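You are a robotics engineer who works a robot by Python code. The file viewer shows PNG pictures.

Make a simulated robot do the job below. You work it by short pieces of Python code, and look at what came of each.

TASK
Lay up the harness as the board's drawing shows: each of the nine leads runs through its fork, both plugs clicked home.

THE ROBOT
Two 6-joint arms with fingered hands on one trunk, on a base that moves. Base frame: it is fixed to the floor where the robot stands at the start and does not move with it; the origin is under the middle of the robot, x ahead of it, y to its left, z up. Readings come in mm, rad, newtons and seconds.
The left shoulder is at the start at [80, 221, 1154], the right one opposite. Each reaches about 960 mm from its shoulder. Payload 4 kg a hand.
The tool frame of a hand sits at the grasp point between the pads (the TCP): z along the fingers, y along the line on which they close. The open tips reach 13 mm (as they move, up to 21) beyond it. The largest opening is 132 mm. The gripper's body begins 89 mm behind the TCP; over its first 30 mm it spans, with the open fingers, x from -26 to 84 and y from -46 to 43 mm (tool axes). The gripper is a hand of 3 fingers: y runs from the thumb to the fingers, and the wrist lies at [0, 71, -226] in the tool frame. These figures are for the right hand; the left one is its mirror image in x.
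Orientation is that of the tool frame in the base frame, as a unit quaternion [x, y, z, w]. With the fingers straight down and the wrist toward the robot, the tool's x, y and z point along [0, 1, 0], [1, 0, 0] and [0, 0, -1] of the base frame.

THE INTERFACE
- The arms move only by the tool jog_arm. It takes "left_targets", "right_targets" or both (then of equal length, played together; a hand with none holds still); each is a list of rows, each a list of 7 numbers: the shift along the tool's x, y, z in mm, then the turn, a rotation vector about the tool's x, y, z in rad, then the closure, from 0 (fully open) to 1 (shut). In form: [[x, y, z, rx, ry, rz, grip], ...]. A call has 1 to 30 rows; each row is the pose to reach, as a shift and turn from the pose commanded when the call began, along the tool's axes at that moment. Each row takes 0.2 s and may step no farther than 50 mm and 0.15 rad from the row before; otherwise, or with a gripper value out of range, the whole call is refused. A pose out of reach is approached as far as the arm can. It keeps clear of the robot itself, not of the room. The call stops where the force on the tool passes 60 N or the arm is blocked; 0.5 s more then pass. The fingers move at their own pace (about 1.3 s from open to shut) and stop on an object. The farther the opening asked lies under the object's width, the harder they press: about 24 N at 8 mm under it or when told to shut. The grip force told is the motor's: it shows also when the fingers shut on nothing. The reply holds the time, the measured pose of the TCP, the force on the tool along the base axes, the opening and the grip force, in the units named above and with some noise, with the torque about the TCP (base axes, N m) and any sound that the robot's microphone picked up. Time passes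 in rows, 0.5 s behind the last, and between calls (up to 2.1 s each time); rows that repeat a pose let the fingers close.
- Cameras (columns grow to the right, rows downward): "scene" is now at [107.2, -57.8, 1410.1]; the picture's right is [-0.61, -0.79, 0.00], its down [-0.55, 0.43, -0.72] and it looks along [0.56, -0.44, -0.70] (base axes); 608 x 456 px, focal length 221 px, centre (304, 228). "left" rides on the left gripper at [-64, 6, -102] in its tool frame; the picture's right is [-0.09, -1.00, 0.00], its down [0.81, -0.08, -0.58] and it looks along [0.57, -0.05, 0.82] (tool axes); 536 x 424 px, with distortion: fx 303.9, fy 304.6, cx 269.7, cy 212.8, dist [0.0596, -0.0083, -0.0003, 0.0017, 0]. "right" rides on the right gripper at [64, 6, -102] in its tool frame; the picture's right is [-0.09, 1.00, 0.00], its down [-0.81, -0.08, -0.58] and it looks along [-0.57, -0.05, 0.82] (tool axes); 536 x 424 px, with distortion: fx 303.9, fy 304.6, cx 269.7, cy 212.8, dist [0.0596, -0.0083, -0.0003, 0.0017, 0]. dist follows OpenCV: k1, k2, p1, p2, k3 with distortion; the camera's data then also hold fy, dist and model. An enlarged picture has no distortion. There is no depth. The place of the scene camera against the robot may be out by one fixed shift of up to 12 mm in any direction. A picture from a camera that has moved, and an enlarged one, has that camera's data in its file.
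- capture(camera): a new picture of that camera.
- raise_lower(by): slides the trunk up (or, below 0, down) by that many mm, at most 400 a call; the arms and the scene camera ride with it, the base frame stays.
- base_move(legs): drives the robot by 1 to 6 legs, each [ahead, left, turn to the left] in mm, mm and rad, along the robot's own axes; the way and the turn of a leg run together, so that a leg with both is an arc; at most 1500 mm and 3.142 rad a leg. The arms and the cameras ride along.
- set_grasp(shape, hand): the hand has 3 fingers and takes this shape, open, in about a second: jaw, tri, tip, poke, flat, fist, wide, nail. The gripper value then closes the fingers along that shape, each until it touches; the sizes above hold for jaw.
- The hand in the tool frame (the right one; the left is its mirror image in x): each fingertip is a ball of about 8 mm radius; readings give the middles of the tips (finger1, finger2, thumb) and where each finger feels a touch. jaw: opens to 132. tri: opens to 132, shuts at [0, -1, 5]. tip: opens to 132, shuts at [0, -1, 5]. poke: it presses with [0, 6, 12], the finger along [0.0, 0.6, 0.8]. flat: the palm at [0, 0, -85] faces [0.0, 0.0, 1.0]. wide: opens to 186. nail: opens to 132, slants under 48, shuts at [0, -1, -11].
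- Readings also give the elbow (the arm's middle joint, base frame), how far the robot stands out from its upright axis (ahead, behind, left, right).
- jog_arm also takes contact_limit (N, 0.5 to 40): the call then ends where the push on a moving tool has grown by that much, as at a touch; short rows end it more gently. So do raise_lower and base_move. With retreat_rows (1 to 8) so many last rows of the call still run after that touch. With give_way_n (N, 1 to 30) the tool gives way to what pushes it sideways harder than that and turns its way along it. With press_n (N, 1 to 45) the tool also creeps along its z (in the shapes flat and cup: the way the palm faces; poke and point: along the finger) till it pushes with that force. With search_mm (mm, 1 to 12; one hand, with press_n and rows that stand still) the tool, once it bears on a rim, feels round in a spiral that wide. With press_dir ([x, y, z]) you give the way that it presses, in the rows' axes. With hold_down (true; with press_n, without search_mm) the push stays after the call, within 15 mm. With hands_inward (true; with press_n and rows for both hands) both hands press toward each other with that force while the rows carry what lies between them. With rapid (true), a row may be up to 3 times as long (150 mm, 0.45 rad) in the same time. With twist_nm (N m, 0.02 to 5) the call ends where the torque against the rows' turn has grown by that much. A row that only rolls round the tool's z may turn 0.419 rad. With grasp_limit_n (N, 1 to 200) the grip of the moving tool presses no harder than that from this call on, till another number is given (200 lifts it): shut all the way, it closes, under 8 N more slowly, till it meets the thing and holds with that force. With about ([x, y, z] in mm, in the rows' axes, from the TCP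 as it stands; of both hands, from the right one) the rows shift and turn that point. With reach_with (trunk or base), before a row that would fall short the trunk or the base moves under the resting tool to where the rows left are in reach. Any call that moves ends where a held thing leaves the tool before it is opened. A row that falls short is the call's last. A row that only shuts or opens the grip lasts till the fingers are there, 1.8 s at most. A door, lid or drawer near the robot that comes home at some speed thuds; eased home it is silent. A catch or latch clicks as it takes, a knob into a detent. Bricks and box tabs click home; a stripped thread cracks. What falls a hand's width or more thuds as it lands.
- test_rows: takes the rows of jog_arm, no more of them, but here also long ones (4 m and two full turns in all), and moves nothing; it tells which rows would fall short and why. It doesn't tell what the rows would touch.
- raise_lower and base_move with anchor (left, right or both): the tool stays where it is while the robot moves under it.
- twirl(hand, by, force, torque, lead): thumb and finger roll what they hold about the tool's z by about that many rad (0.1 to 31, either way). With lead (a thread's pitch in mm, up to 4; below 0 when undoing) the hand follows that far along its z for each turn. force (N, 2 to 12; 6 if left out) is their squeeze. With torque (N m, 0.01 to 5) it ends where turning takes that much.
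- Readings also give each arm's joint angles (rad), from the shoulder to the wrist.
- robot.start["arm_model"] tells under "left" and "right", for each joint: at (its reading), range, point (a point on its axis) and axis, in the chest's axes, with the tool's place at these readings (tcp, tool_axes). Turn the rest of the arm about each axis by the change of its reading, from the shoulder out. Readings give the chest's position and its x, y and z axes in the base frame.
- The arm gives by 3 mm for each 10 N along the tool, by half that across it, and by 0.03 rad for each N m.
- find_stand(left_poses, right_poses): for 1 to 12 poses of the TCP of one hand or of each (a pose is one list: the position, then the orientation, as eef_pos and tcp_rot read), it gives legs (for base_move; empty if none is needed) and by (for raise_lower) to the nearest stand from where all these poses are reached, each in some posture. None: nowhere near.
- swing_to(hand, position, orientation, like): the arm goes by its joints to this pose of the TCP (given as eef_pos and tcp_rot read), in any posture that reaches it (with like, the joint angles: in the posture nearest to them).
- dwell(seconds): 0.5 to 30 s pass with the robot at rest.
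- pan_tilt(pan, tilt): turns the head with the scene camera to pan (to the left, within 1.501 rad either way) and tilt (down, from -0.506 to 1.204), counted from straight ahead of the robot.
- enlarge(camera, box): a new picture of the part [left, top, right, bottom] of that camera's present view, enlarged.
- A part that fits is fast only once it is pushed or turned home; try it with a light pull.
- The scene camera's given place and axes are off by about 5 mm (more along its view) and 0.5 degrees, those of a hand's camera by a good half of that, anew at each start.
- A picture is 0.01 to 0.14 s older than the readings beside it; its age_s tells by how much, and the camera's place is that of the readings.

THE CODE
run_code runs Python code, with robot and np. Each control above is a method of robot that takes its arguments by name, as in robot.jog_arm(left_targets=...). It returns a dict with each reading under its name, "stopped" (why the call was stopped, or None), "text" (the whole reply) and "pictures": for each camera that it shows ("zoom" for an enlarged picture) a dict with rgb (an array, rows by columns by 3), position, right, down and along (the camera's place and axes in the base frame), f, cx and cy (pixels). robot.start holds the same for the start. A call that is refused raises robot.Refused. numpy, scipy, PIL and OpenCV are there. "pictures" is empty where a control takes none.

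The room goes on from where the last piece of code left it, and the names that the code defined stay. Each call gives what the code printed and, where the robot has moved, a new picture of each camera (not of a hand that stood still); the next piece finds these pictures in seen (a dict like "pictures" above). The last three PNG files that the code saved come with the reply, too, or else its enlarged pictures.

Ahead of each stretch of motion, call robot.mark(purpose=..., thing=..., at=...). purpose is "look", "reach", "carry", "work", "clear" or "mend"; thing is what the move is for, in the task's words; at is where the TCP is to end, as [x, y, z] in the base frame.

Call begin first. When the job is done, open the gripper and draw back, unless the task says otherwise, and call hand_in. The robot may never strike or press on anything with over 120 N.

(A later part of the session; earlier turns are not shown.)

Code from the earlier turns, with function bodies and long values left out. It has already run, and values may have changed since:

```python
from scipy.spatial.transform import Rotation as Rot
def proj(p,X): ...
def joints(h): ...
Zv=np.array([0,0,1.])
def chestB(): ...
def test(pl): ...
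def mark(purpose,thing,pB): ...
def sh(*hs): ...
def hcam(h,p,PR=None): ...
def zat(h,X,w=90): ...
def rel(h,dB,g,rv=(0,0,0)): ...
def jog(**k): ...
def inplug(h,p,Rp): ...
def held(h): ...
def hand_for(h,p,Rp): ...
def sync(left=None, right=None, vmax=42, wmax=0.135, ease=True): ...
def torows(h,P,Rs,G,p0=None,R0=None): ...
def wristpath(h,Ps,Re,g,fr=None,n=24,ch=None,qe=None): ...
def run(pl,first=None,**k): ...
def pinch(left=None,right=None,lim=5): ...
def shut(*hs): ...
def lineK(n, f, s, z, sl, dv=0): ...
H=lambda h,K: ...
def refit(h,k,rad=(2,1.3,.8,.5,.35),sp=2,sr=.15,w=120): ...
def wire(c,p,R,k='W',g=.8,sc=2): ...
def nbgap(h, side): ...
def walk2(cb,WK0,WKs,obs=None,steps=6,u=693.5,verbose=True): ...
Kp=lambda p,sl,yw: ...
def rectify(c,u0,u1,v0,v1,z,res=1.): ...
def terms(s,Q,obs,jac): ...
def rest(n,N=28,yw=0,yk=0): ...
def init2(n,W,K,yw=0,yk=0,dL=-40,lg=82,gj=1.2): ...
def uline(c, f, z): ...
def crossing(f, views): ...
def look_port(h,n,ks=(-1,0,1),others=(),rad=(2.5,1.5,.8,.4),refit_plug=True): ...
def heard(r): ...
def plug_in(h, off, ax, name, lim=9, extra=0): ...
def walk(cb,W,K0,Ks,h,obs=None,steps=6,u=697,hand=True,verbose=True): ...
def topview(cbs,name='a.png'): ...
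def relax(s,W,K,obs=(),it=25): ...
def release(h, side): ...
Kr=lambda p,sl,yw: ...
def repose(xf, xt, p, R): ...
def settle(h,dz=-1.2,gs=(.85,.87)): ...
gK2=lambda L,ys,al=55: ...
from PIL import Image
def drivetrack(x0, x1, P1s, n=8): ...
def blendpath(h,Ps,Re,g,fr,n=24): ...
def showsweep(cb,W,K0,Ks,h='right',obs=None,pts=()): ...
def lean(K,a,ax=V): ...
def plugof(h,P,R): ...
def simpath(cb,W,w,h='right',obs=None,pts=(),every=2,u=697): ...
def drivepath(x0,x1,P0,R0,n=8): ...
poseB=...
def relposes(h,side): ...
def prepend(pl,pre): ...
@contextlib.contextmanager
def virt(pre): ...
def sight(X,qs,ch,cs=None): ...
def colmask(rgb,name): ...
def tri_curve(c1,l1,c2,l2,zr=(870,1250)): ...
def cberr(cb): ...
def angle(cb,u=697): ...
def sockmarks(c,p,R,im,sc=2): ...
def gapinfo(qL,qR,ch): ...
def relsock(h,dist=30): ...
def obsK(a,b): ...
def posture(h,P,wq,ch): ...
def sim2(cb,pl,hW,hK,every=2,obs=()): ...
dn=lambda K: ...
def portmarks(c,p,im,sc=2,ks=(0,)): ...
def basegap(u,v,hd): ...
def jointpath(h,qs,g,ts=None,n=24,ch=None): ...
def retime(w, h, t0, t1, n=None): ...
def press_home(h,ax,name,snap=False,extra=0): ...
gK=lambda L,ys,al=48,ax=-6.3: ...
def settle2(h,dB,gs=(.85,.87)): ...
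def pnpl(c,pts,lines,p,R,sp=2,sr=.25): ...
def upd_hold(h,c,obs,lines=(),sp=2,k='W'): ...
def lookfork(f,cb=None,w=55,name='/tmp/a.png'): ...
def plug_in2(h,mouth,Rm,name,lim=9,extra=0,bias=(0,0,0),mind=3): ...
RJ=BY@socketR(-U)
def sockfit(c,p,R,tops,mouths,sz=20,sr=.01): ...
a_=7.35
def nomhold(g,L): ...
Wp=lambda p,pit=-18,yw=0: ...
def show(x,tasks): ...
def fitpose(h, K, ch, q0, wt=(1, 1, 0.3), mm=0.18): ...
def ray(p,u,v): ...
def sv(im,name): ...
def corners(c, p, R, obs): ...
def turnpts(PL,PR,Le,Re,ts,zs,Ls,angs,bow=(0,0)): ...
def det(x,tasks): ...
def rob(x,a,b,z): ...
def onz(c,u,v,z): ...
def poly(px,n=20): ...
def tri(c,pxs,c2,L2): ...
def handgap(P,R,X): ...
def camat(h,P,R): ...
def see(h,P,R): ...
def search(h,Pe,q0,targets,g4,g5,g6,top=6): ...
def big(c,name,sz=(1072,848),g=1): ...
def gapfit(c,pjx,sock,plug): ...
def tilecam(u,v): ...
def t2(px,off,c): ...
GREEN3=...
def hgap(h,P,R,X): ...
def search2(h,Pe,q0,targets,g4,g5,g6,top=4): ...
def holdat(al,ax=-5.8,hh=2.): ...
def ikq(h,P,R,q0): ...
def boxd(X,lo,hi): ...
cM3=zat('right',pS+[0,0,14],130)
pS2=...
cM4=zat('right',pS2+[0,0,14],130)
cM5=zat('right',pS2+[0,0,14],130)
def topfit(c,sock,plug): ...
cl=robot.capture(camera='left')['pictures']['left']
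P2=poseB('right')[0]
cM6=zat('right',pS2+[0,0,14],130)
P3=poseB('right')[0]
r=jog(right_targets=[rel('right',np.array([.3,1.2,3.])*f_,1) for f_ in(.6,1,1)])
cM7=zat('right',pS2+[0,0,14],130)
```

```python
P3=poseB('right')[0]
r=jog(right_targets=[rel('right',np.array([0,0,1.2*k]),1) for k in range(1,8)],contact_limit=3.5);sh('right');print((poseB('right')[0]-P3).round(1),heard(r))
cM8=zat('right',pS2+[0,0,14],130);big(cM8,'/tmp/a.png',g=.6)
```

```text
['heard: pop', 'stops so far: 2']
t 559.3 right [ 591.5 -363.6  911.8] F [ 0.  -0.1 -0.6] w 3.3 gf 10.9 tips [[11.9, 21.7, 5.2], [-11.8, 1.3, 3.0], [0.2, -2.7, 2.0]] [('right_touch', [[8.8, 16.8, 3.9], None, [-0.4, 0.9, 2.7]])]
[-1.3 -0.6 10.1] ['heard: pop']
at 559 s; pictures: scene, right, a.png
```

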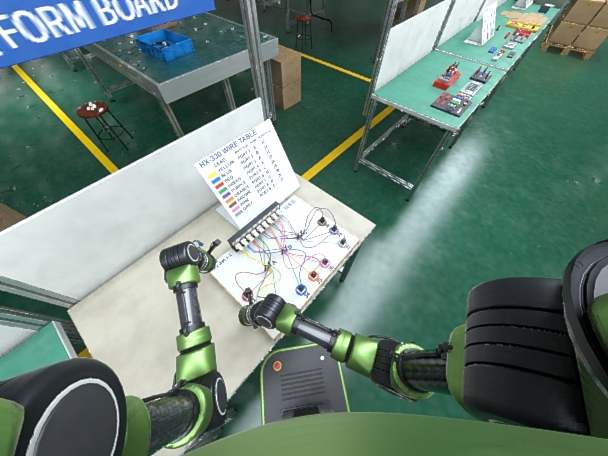

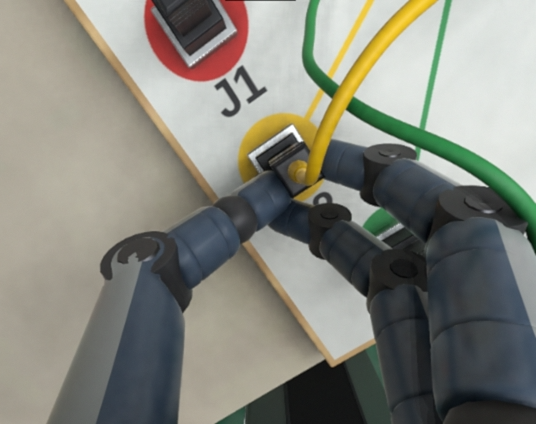

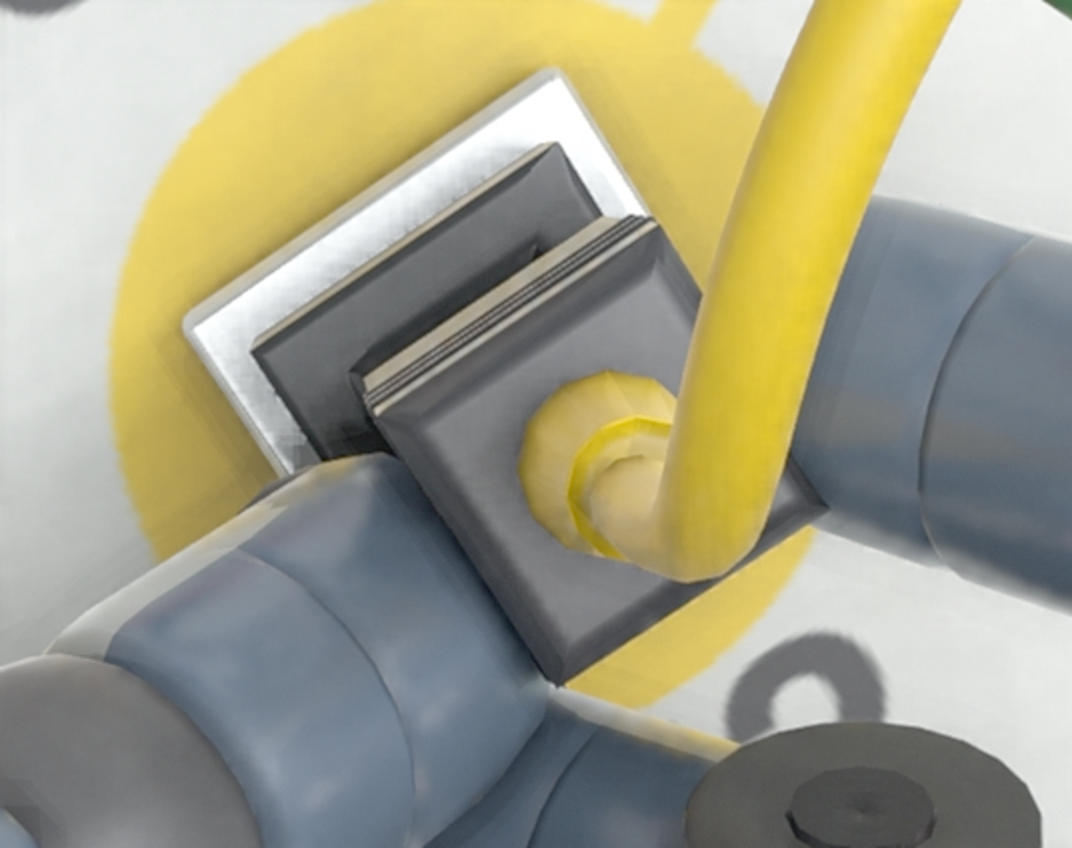

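```python
pS3,_=pnpl(cM8,[((0,-10.5,-10.5),(251,351)),((0,10.5,-10.5),(557,142)),((0,-6.9,-6.9),(349,372)),((0,6.9,-6.9),(536,245))],[((0,-10.5,-10.5),(0,-10.5,10.5),[(322,458)]),((0,10.5,-10.5),(0,10.5,10.5),[(601,214)])],pS2,RJ,sp=(3,3,.4),sr=.004)
print(pS3)
oK=[((-9.6,-a_,-a_),(378,418)),((-9.6,a_,-a_),(658,223)),((-9.6,a_,a_),(830,508)),((-9.6,-a_,a_),(558,686)),((11,-a_,-a_),(362,380)),((11,a_,-a_),(607,217))]
im=upd_hold('right',cM8,oK,[],sp=3,k='K');im=sockmarks(cM8,pS3,RJ,im);Image.fromarray(im).save('/tmp/a.png')
p,R=held('right');print(p-pS3,p+20.1*R[:,0]-pS3,np.degrees(Rot.from_matrix(RJ.T@R).as_rotvec()))
print(r['text'])
```

```text
rms 0.32
[ 596.034 -373.315  885.042]
rms 0.11
right [-2.5  3.4  1.7] [-0.3  0.2 -0.2]
right tips [[-3.8, 13.5, 3.1], [3.7, -15.1, 13.6], [-1.2, -13.6, 2.0]] touch [[-3.7, 7.5, 3.7], None, [-0.6, -10.6, 4.0]]
[-0.57  -2.037 23.528] [-0.553 -1.914  3.428] [-0.26   0.047 -0.349]
t: 559.3
left_eef_pos: [716.4, -605.8, 1039.9]
left_tcp_rot: [0.716, 0.564, 0.12, 0.394]
left_contact_force: [0.3, 0.3, 0.1]
left_ft_torque: [-0.05, -0.01, 0.01]
left_grip_width: 22.4
left_grasp_force: 0.0
left_shape: tip
left_fingertips: [[-11.3, 19.0, 6.2], [12.0, 20.3, 5.2], [0.1, -20.8, 4.5]]
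left_joint angles: [0.185, -0.101, 0.0, 1.932, 0.195, -1.602, 0.504]
left_elbow: [396.4, -262.6, 1188.4]
right_eef_pos: [457.6, -522.1, 911.8]
right_tcp_rot: [0.907, -0.381, 0.155, 0.095]
right_contact_force: [0.0, -0.1, -0.6]
right_ft_torque: [0.0, -0.01, -0.02]
right_grip_width: 3.3
right_grasp_force: 10.9
right_shape: jaw
right_fingertips: [[11.9, 21.7, 5.2], [-11.8, 1.3, 3.0], [0.2, -2.7, 2.0]]
right_touch: [[8.8, 16.8, 3.9], -, [-0.4, 0.9, 2.7]]
right_joint angles: [-0.993, -0.108, 0.0, 1.613, 0.312, -0.838, 2.096]
right_elbow: [22.3, -502.8, 1187.7]
right joints allow a turn about the tool's z of: [0.524, -2.967]
trunk travel left (down, up): [-817.0, 23.0]
robot x, y, heading: [163.5, -311.7, -0.998]
stands out: [573.0, 290.0, 348.0, 319.0]
chest position: [168.1, -316.0, 1564.5]
chest axes: [[0.5391, -0.8423, -0.0014], [0.8423, 0.5391, -0.0007], [0.0014, -0.0008, 1.0]]
head pan, tilt: [-0.152, 1.0]
heard: pop
stops so far: 2
at 559 s; pictures: a.png
```

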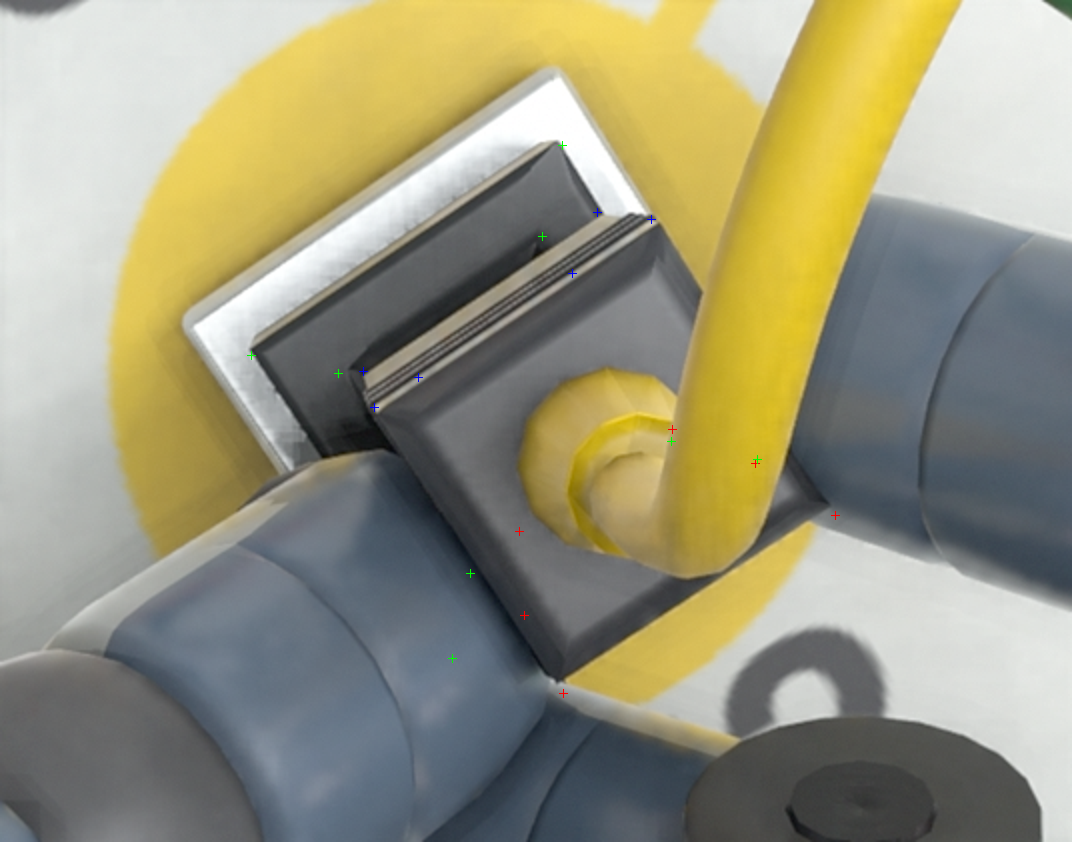

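```python
g=H('right',(pS3+[0,0,24.5],RJ));P0,R0=poseB('right')
mark('mend',"yellow lead's black plug, freed by the pull, back over J2",g[0])
r=jog(right_targets=torows('right',[g[0]],[g[1]],[1],P0,R0),grasp_limit_n=200);sh('right')
cM9=zat('right',pS3+[0,0,16],130)
p,R=held('right');im=wire(cM9,p,R,'K',.6);im=sockmarks(cM9,pS3,RJ,im);Image.fromarray(im).save('/tmp/a.png');print(p+20.1*R[:,0]-pS3)
```

```text
['stops so far: 2']
t 560.1 right [ 591.4 -361.5  914.5] F [-0.2  0.2 -0.6] w 2.9 gf 10.9 tips [[11.9, 21.7, 5.2], [-11.8, 1.3, 3.0], [0.2, -3.8, 2.1]] [('right_touch', [[8.9, 17.1, 4.2], None, [-1.5, 0.0, 4.0]])]
[-0.585 -0.02   6.224]
at 560 s; pictures: scene, a.png
```

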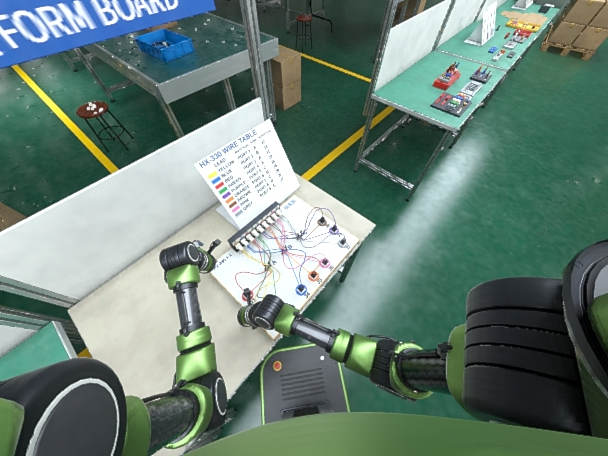

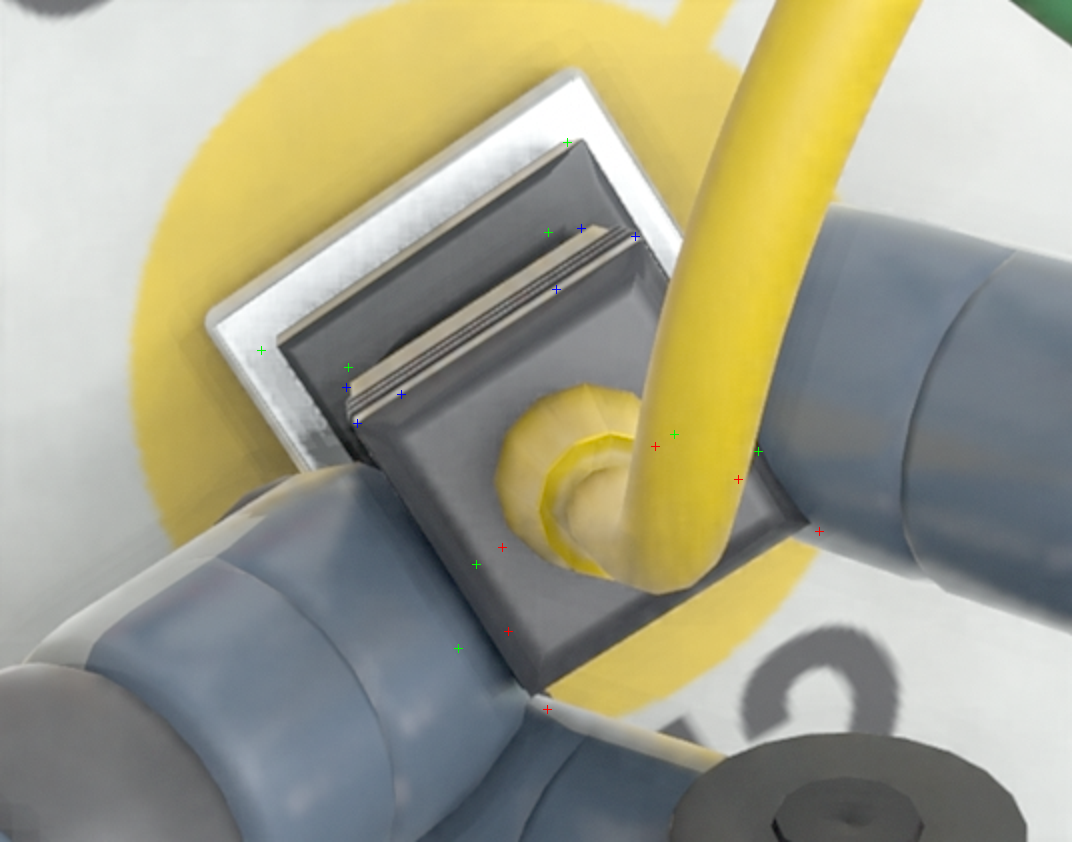

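```python
pS4,_=pnpl(cM9,[((0,-10.5,-10.5),(277,346)),((0,10.5,-10.5),(583,139))],[((0,-10.5,-10.5),(0,-10.5,10.5),[(350,455)]),((0,10.5,-10.5),(0,10.5,10.5),[(635,228)])],pS3,RJ,sp=(3,3,.4),sr=.004)
oK=[((-9.6,-a_,-a_),(360,428)),((-9.6,a_,-a_),(640,239)),((-9.6,a_,a_),(810,522)),((-9.6,-a_,a_),(533,694)),((11,-a_,-a_),(350,386)),((11,a_,-a_),(594,226))]
im=upd_hold('right',cM9,oK,[],sp=1.5,k='K')
p,R=held('right');print(pS4,p+20.1*R[:,0]-pS4,np.degrees(Rot.from_matrix(RJ.T@R).as_rotvec()))
```

```text
rms 0.07
rms 0.09
right [ 0.6  0.1 -0.2] [0.6 0.2 1.1]
right tips [[-4.2, 13.4, 3.1], [2.8, -15.1, 14.0], [-1.9, -14.7, 1.8]] touch [[-3.9, 7.9, 3.8], None, [0.3, -11.7, 4.5]]
[ 595.695 -374.149  884.971] [-0.005  0.294  5.694] [0.383 0.202 1.182]
at 560 s; pictures: none, as the robot has not moved
```

```python
P0,R0=poseB('right');xs=[-2.5,.5,3.1,5.7,8.3,10.9]
T_=[hand_for('right',pS4+[0,0,20.1-x],RJ) for x in xs];mark('work',"yellow lead's black plug into J2",T_[-1][0])
r=jog(right_targets=torows('right',[t[0] for t in T_],[t[1] for t in T_],[1]*len(T_),P0,R0),contact_limit=9);sh('right')
p,R=held('right');e=p+20.1*R[:,0]-pS4;print('nose',e.round(1),heard(r))
if -e[2]>2:
    P1=poseB('right')[0]
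    r=jog(right_targets=[rel('right',-Zv*x,1) for x in np.linspace(2.5,14,6)],contact_limit=24);sh('right');print('went',(poseB('right')[0]-P1).round(1),heard(r))
    p,R=held('right');print('nose',(p+20.1*R[:,0]-pS4).round(1));inplug('right',pS4+[0,0,12],RJ)
cN=zat('right',pS4+[0,0,14],130);big(cN,'/tmp/a.png',g=.6)
```

```text
['stops so far: 2', "stopped in row 6 (right hand): the force on the tool changed by as much as was asked; the commanded pose now lies on the row's line, as far along as the tool got"]
t 562.2 right [ 591.1 -361.5  904.4] F [-1.1  2.3  1.4] w 2.8 gf 24.0 tips [[11.9, 21.7, 5.2], [-11.9, -0.2, 2.9], [0.3, -2.0, 2.1]] [('right_touch', [[9.0, 17.8, 4.3], None, [-1.0, 1.4, 2.9]])]
nose [-0.5  0.8 -4.7] []
['heard: snap', 'stops so far: 2']
t 563.7 right [ 593.3 -359.8  898.2] F [ 0.7  3.1 15.3] w 3.2 gf 23.8 tips [[11.9, 21.7, 5.2], [-11.3, 1.1, 3.1], [-0.1, 0.2, 0.8]] [('right_touch', [[8.9, 17.3, 4.7], None, [-1.6, 2.8, 1.9]])]
went [ 2.2  1.6 -6.2] ['heard: snap']
nose [  2.    2.3 -10.8]
right tips [[-1.6, 11.0, 1.5], [5.6, -17.6, 11.5], [-0.5, -14.0, 2.4]] touch [[-0.8, 5.7, 2.0], None, [1.0, -12.1, 4.6]]
at 564 s; pictures: scene, right, a.png
```

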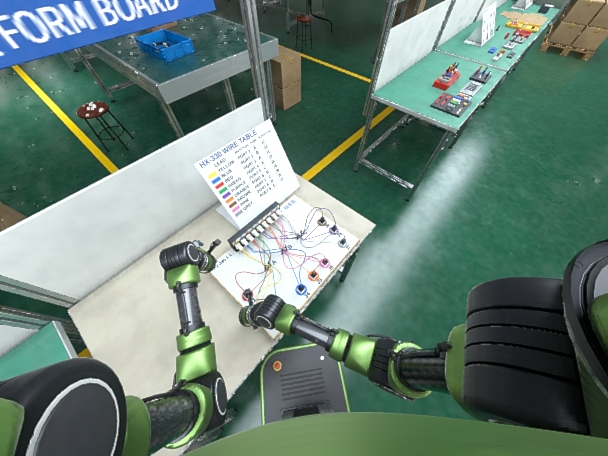

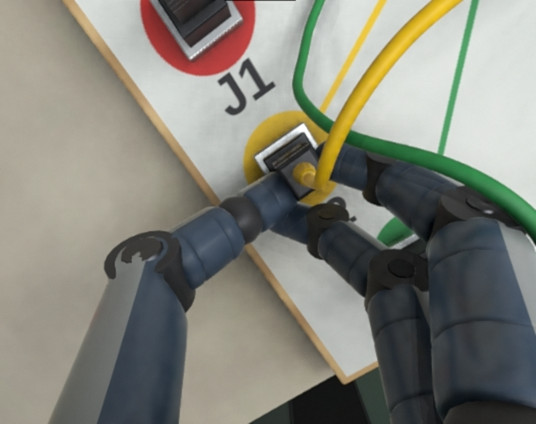

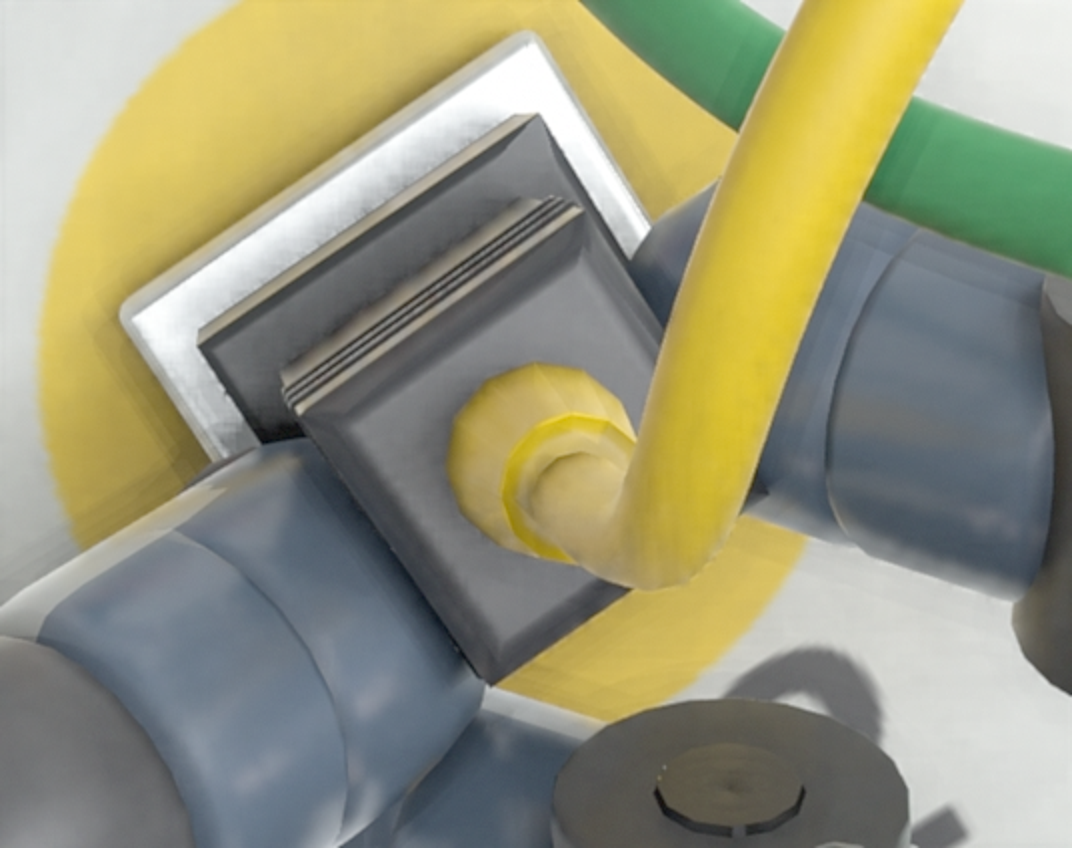

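```python
P2=poseB('right')[0];mark('work',"yellow lead's black plug in J2, light pull",P2+[0,0,4])
r=jog(right_targets=[rel('right',np.array([0,.5,14.])*f_,1) for f_ in(.4,.75,.92,1,1,1)]);sh('right');print((poseB('right')[0]-P2).round(1),heard(r))
cN2=zat('right',pS4+[0,0,14],130);big(cN2,'/tmp/a.png',g=.6);print(r['text'])
```

```text
['stops so far: 2']
t 565.0 right [ 591.9 -362.   902.3] F [ 3.3  1.6 -6.9] w 1.7 gf 24.0 tips [[12.1, 21.0, 6.3], [-12.1, -1.0, 3.2], [-0.8, -1.2, 2.2]] [('right_touch', [[8.6, 18.1, 4.3], None, [-0.3, 2.1, 3.5]])]
[-1.4 -2.2  4.1] []
t: 565.0
left_eef_pos: [717.4, -605.4, 1040.4]
left_tcp_rot: [0.717, 0.564, 0.117, 0.393]
left_contact_force: [-0.1, 0.5, -0.3]
left_mean force: [-0.24, -0.43, 0.17]
left_ft_torque: [0.01, 0.01, 0.02]
left_grip_width: 22.4
left_grasp_force: 0.0
left_shape: tip
left_fingertips: [[-11.3, 19.0, 6.2], [12.0, 20.3, 5.2], [0.1, -20.8, 4.5]]
left_joint angles: [0.185, -0.101, 0.0, 1.936, 0.195, -1.604, 0.504]
left_elbow: [391.0, -262.4, 1187.4]
right_eef_pos: [458.5, -520.8, 902.3]
right_tcp_rot: [0.908, -0.382, 0.148, 0.088]
right_contact_force: [3.6, 0.6, -6.9]
right_mean force: [3.17, -0.25, -6.65]
right_ft_torque: [0.11, -0.06, 0.03]
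right_grip_width: 1.7
right_grasp_force: 24.0
right_shape: jaw
right_fingertips: [[12.1, 21.0, 6.3], [-12.1, -1.0, 3.2], [-0.8, -1.2, 2.2]]
right_touch: [[8.6, 18.1, 4.3], -, [-0.3, 2.1, 3.5]]
right_joint angles: [-0.988, -0.098, 0.0, 1.573, 0.339, -0.817, 2.079]
right_elbow: [24.6, -500.0, 1188.5]
right joints allow a turn about the tool's z of: [0.524, -5.585]
trunk travel left (down, up): [-817.0, 23.0]
robot x, y, heading: [163.6, -311.7, -0.998]
stands out: [573.0, 290.0, 348.0, 318.0]
chest position: [167.3, -315.7, 1564.0]
chest axes: [[0.5391, -0.8422, -0.0019], [0.8422, 0.5391, -0.0011], [0.0019, -0.001, 1.0]]
head pan, tilt: [-0.152, 1.0]
stops so far: 2
at 565 s; pictures: scene, right, a.png
```

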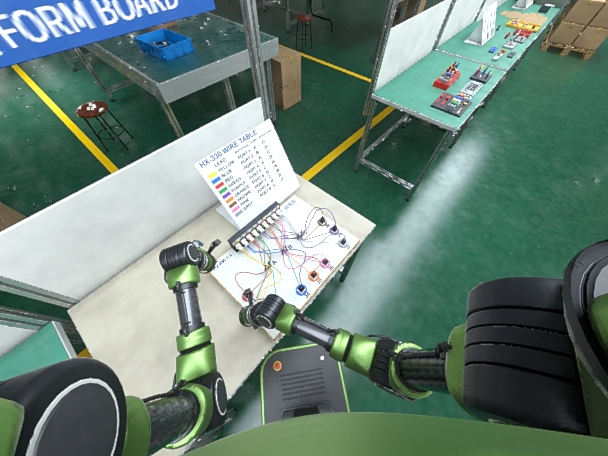

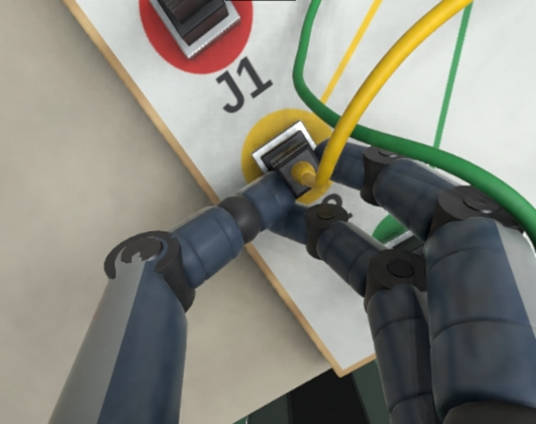

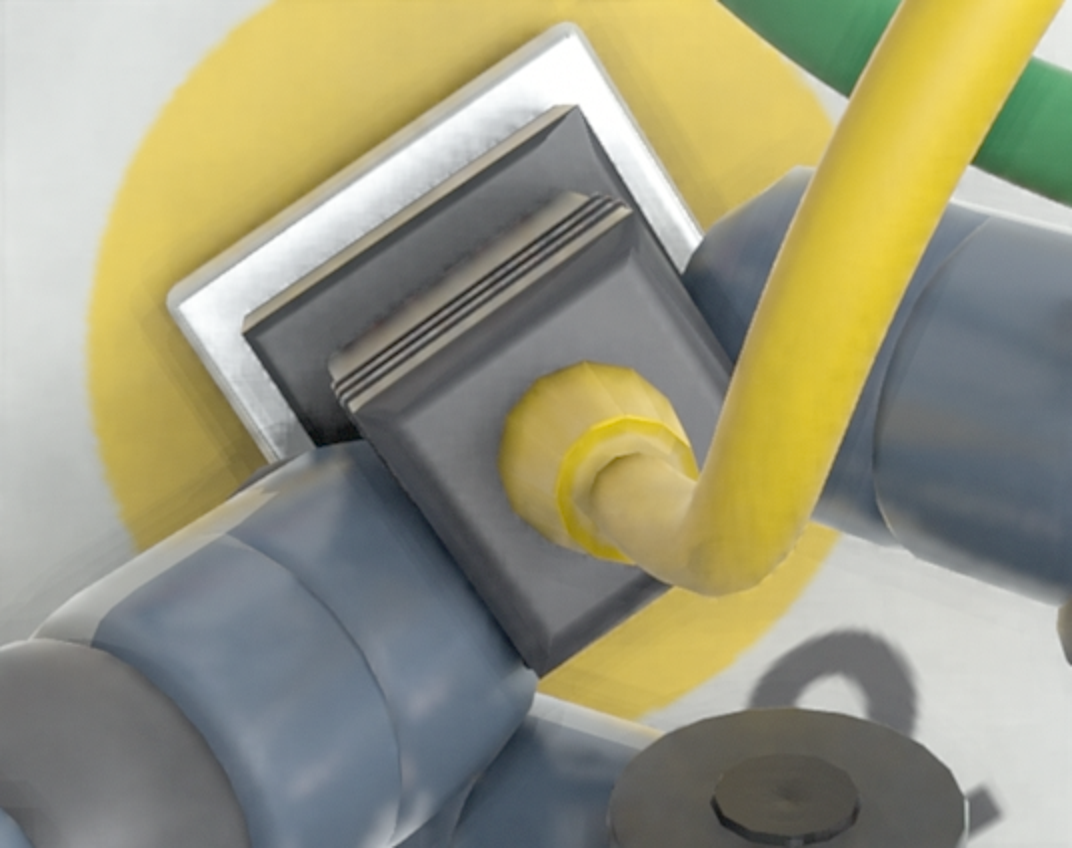

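```python
P2=poseB('right')[0];mark('work',"press the yellow lead's black plug flush in J2",P2-[0,0,4])
r=jog(right_targets=[rel('right',np.array([0,0,-x]),1) for x in(5,10,14,15.5,15.5,11,6.5)]);sh('right');print((poseB('right')[0]-P2).round(1),heard(r))
cN3=zat('right',pS4+[0,0,14],130);big(cN3,'/tmp/a.png',g=.6)
```

```text
['stops so far: 2']
t 566.8 right [ 592.3 -360.2  899.3] F [0.3 1.8 3.7] w 2.5 gf 23.8 tips [[12.1, 23.6, 5.6], [-12.1, -1.0, 3.2], [-0.4, -0.9, 1.2]] [('right_touch', [[9.4, 18.3, 3.6], None, [-1.0, 2.9, 2.3]])]
[ 0.4  1.9 -3. ] []
at 567 s; pictures: scene, a.png
```

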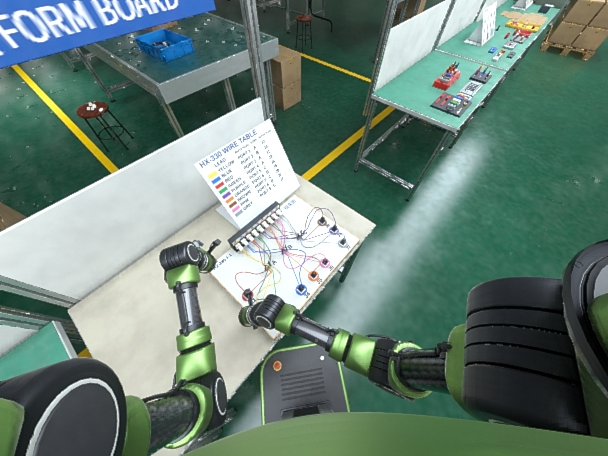

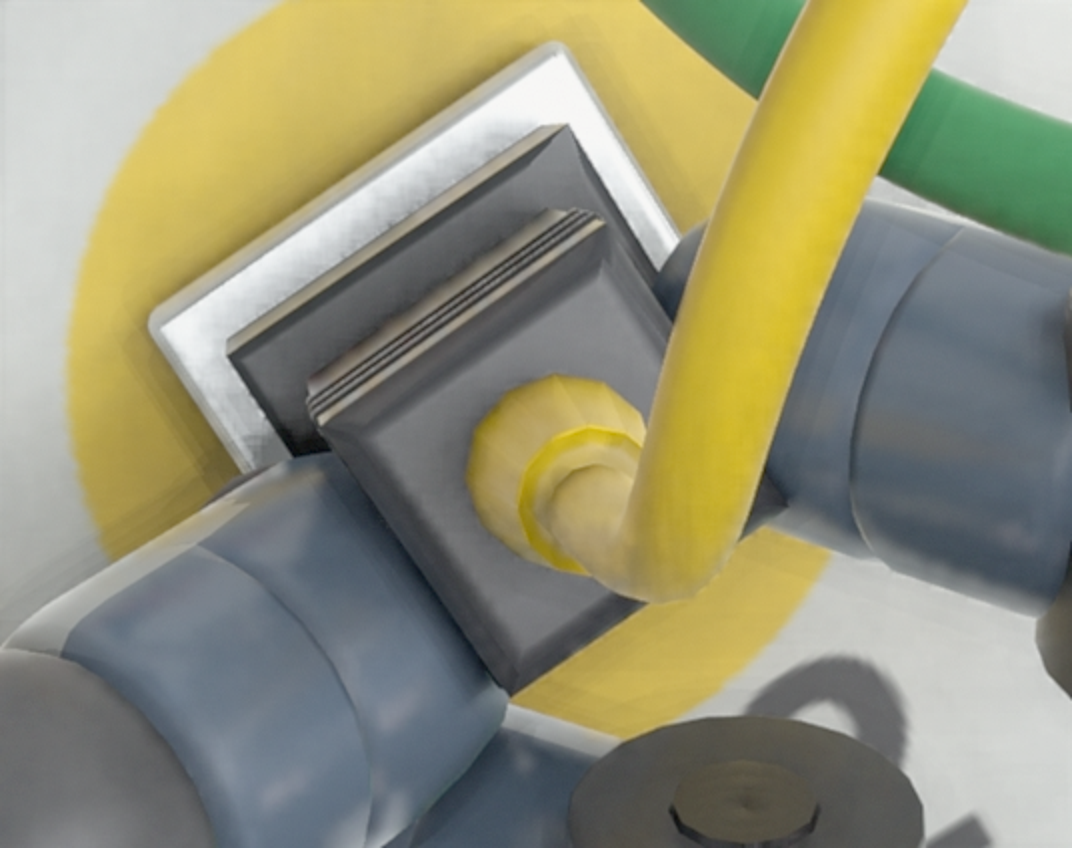

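```python
ch=chestB();qN=joints('right');print(qN)
TG=[np.array(x,float) for x in([596,-373,895],[521,-699,890])]
for Pe in([450,-400,1020],[430,-430,1010],[420,-460,1000],[440,-450,1040]):
    print(Pe);search2('right',Pe,qN,TG,np.arange(-1.5,.4,.25),np.arange(-.3,1.1,.25),np.arange(-1.2,1.3,.25),top=3)
```

```text
[-0.991 -0.093  1.56   0.335 -0.805  2.079]
[450, -400, 1020]
(np.float64(0.3), array([-1.2 , -0.62,  2.21,  0.09, -0.86,  1.88]), array([ 0.59, -0.31, -0.75]), array([ 440., -370., 1136.]), [[165.0, 47.0], [505.0, 85.0]], np.float64(0.36))
(np.float64(0.5), array([-1.34, -0.6 ,  2.18, -0.16, -0.86,  2.13]), array([ 0.6 , -0.39, -0.7 ]), array([ 437., -361., 1133.]), [[146.0, 60.0], [472.0, 89.0]], np.float64(0.38))
(np.float64(0.54), array([-1.32, -0.68,  2.16, -0.16, -0.6 ,  2.13]), array([ 0.69, -0.32, -0.65]), array([ 422., -372., 1133.]), [[172.0, 89.0], [504.0, 96.0]], np.float64(0.41))
[430, -430, 1010]
(np.float64(0.36), array([-1.14, -0.74,  2.18,  0.09, -0.6 ,  1.88]), array([ 0.63, -0.32, -0.71]), array([ 411., -404., 1126.]), [[118.0, 54.0], [485.0, 54.0]], np.float64(0.38))
(np.float64(0.4), array([-1.03, -0.75,  2.19,  0.34, -0.6 ,  1.63]), array([ 0.63, -0.27, -0.73]), array([ 411., -412., 1127.]), [[132.0, 52.0], [510.0, 42.0]], np.float64(0.38))
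(np.float64(0.5), array([-1.28, -0.66,  2.19, -0.16, -0.86,  2.13]), array([ 0.55, -0.44, -0.71]), array([ 423., -388., 1122.]), [[73.0, 24.0], [439.0, 57.0]], np.float64(0.38))
[420, -460, 1000]
(np.float64(0.36), array([-1.05, -0.76,  2.17,  0.09, -0.6 ,  1.88]), array([ 0.58, -0.39, -0.72]), array([ 407., -431., 1116.]), [[40.0, 48.0], [441.0, 22.0]], np.float64(0.39))
(np.float64(0.54), array([-1.17, -0.75,  2.15, -0.16, -0.6 ,  2.13]), array([ 0.59, -0.44, -0.68]), array([ 404., -424., 1113.]), [[29.0, 54.0], [423.0, 38.0]], np.float64(0.4))
(np.float64(0.54), array([-1.06, -0.8 ,  2.12,  0.09, -0.36,  1.88]), array([ 0.67, -0.36, -0.65]), array([ 391., -437., 1114.]), [[74.0, 88.0], [451.0, 35.0]], np.float64(0.35))
[440, -450, 1040]
(np.float64(0.3), array([-1.05, -0.69,  2.29,  0.09, -0.86,  1.88]), array([ 0.54, -0.39, -0.74]), array([ 433., -419., 1156.]), [[79.0, 80.0], [428.0, 61.0]], np.float64(0.27))
(np.float64(0.35), array([-0.89, -0.71,  2.3 ,  0.34, -0.86,  1.63]), array([ 0.56, -0.31, -0.77]), array([ 431., -429., 1158.]), [[104.0, 76.0], [458.0, 54.0]], np.float64(0.27))
(np.float64(0.36), array([-1.06, -0.76,  2.25,  0.09, -0.6 ,  1.88]), array([ 0.64, -0.36, -0.68]), array([ 417., -425., 1155.]), [[107.0, 115.0], [442.0, 74.0]], np.float64(0.31))
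at 567 s; pictures: none, as the robot has not moved
```

```python
P0,R0=poseB('right');z_=R0[:,2]
pre={'right':[(P0,R0,.76),(P0,R0,.70),(P0-z_*6+[-2,0,0],R0,.70),(P0-z_*18+[-10,0,0],R0,.70)]}
with virt(pre):
    Pv=poseB('right')[0];print(Pv)
    wr=wristpath('right',[Pv+[-28,16,24],Pv+[-68,22,62],[470,-370,1012],[435,-422,1015]],None,[.72,.72,.72,.72],fr=[.1,.4,.75,1],n=28,qe=[-.05,-.58,1.98])
    pl=sync(None,wr,vmax=30,wmax=.1)
pl=prepend(pl,pre);test(pl)
print(pl['right'][0].round(0));c=camat('right',pl['right'][0][-1],pl['right'][1][-1]);print([proj(c,X) for X in TG])
for P,R in zip(*pl['right'][:2]): print((P+R@[11.3,28,5.2]).round(0),(P+R@[-12.2,27,5.2]).round(0),round(hgap('right',P,R,GREEN3)))
```

```text
[ 577.24  -356.449  916.176]
right rows 10 ikerr 0.000 marg 0.39 dq 0.13 low 122 qend [-1.23 -0.73  2.17 -0.05 -0.58  1.98]
armgap 67 at 1
every row is in reach
[[ 592. -360.  899.]
 [ 592. -360.  899.]
 [ 589. -359.  905.]
 [ 577. -356.  916.]
 [ 568. -349.  924.]
 [ 549. -340.  941.]
 [ 533. -337.  955.]
 [ 516. -335.  972.]
 [ 499. -338.  988.]
 [ 483. -354. 1004.]
 [ 467. -374. 1012.]
 [ 451. -396. 1014.]
 [ 440. -414. 1015.]
 [ 435. -422. 1015.]]
[array([136.123,  69.075]), array([481.231,  83.353])]
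[ 590. -391.  900.] [ 571. -379.  891.] -4
[ 590. -391.  900.] [ 571. -379.  891.] -4
[ 586. -389.  905.] [ 567. -378.  897.] -5
[ 575. -387.  917.] [ 556. -376.  908.] -6
[ 566. -380.  924.] [ 547. -369.  915.] 0
[ 549. -371.  941.] [ 529. -362.  932.] 11
[ 535. -367.  957.] [ 516. -360.  946.] 20
[ 519. -365.  975.] [ 501. -359.  962.] 34
[ 504. -368.  993.] [ 486. -363.  978.] 48
[ 489. -383. 1010.] [ 471. -379.  995.] 62
[ 472. -403. 1020.] [ 455. -400. 1004.] 77
[ 456. -425. 1024.] [ 439. -423. 1007.] 88
[ 445. -442. 1025.] [ 428. -441. 1008.] 98
[ 440. -450. 1026.] [ 424. -449. 1009.] 103
at 567 s; pictures: scene
```

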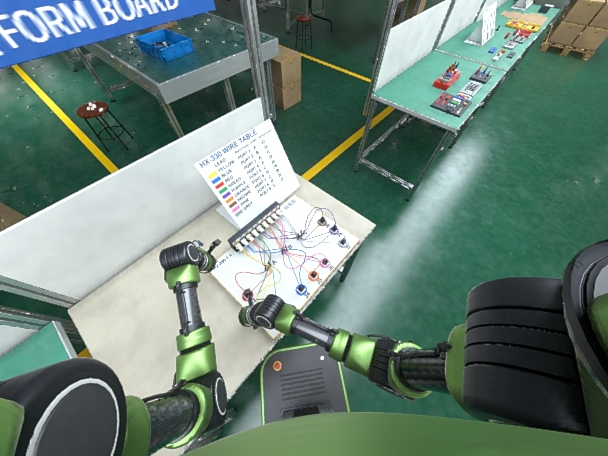

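```python
mark('clear',"yellow lead's black plug in J2",pl['right'][0][-1])
r=run(pl);sh('right');print(heard(r))
cY2=zat('right',np.array([596,-373,893.]),55);big(cY2,'/tmp/a.png',g=.6)
cP=zat('right',np.array([521,-699,893.]),45);big(cP,'/tmp/b.png',g=.6)
```

```text
['stops so far: 2']
t 570.9 right [ 434.6 -424.2 1014.2] F [0.1 0.1 0.5] w 37.3 gf 0.1 tips [[12.4, 26.2, 6.8], [-12.1, 26.8, 5.7], [-0.1, -28.1, 4.7]] []
[]
at 571 s; pictures: scene, right, a.png, b.png
```

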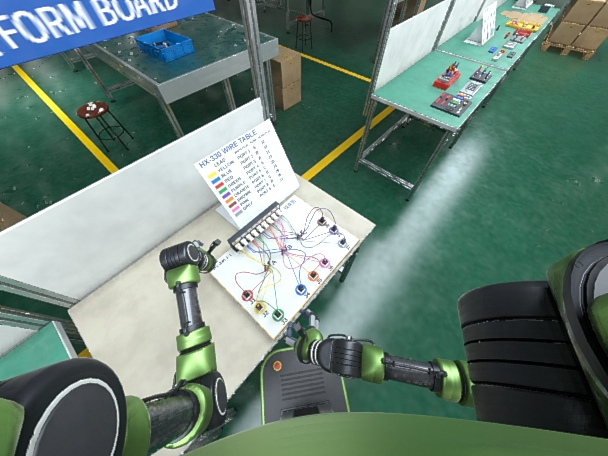

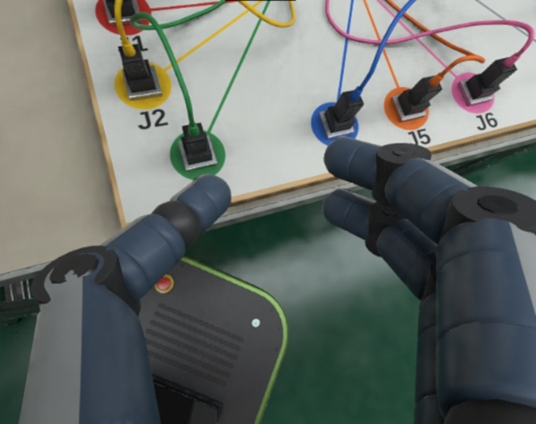

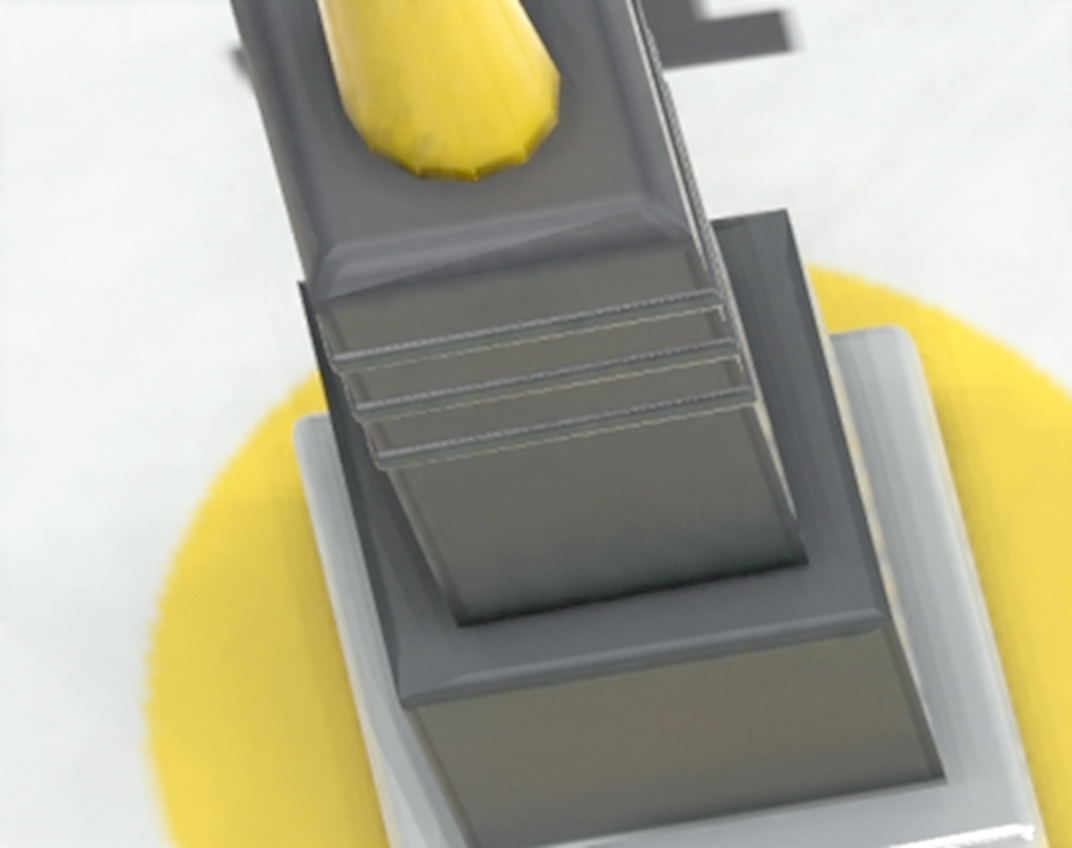

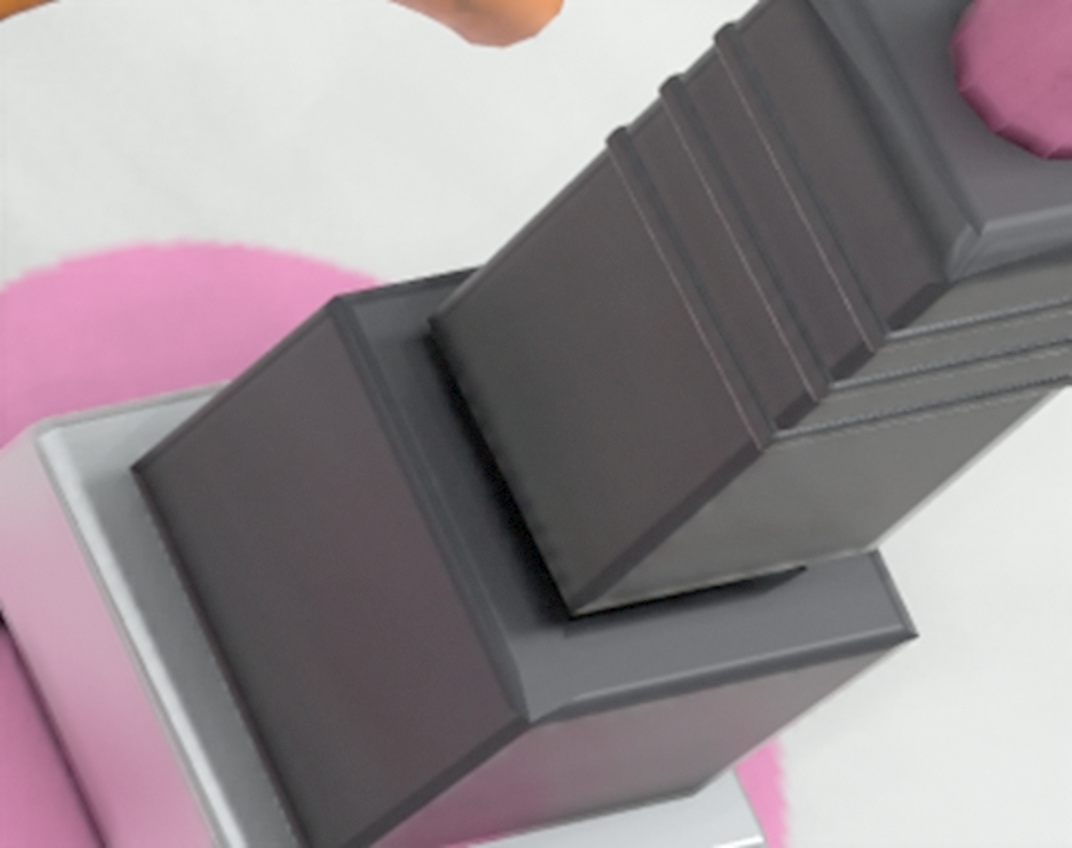

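```python
cP=zat('right',np.array([521,-699,897.]),64);big(cP,'/tmp/a.png',g=.6)
cO=zat('right',np.array([521,-619,897.]),64);big(cO,'/tmp/b.png',g=.6)
cBl=zat('right',np.array([520,-538,897.]),64);big(cBl,'/tmp/c.png',g=.6)
```

```text
at 571 s; pictures: a.png, b.png, c.png
```

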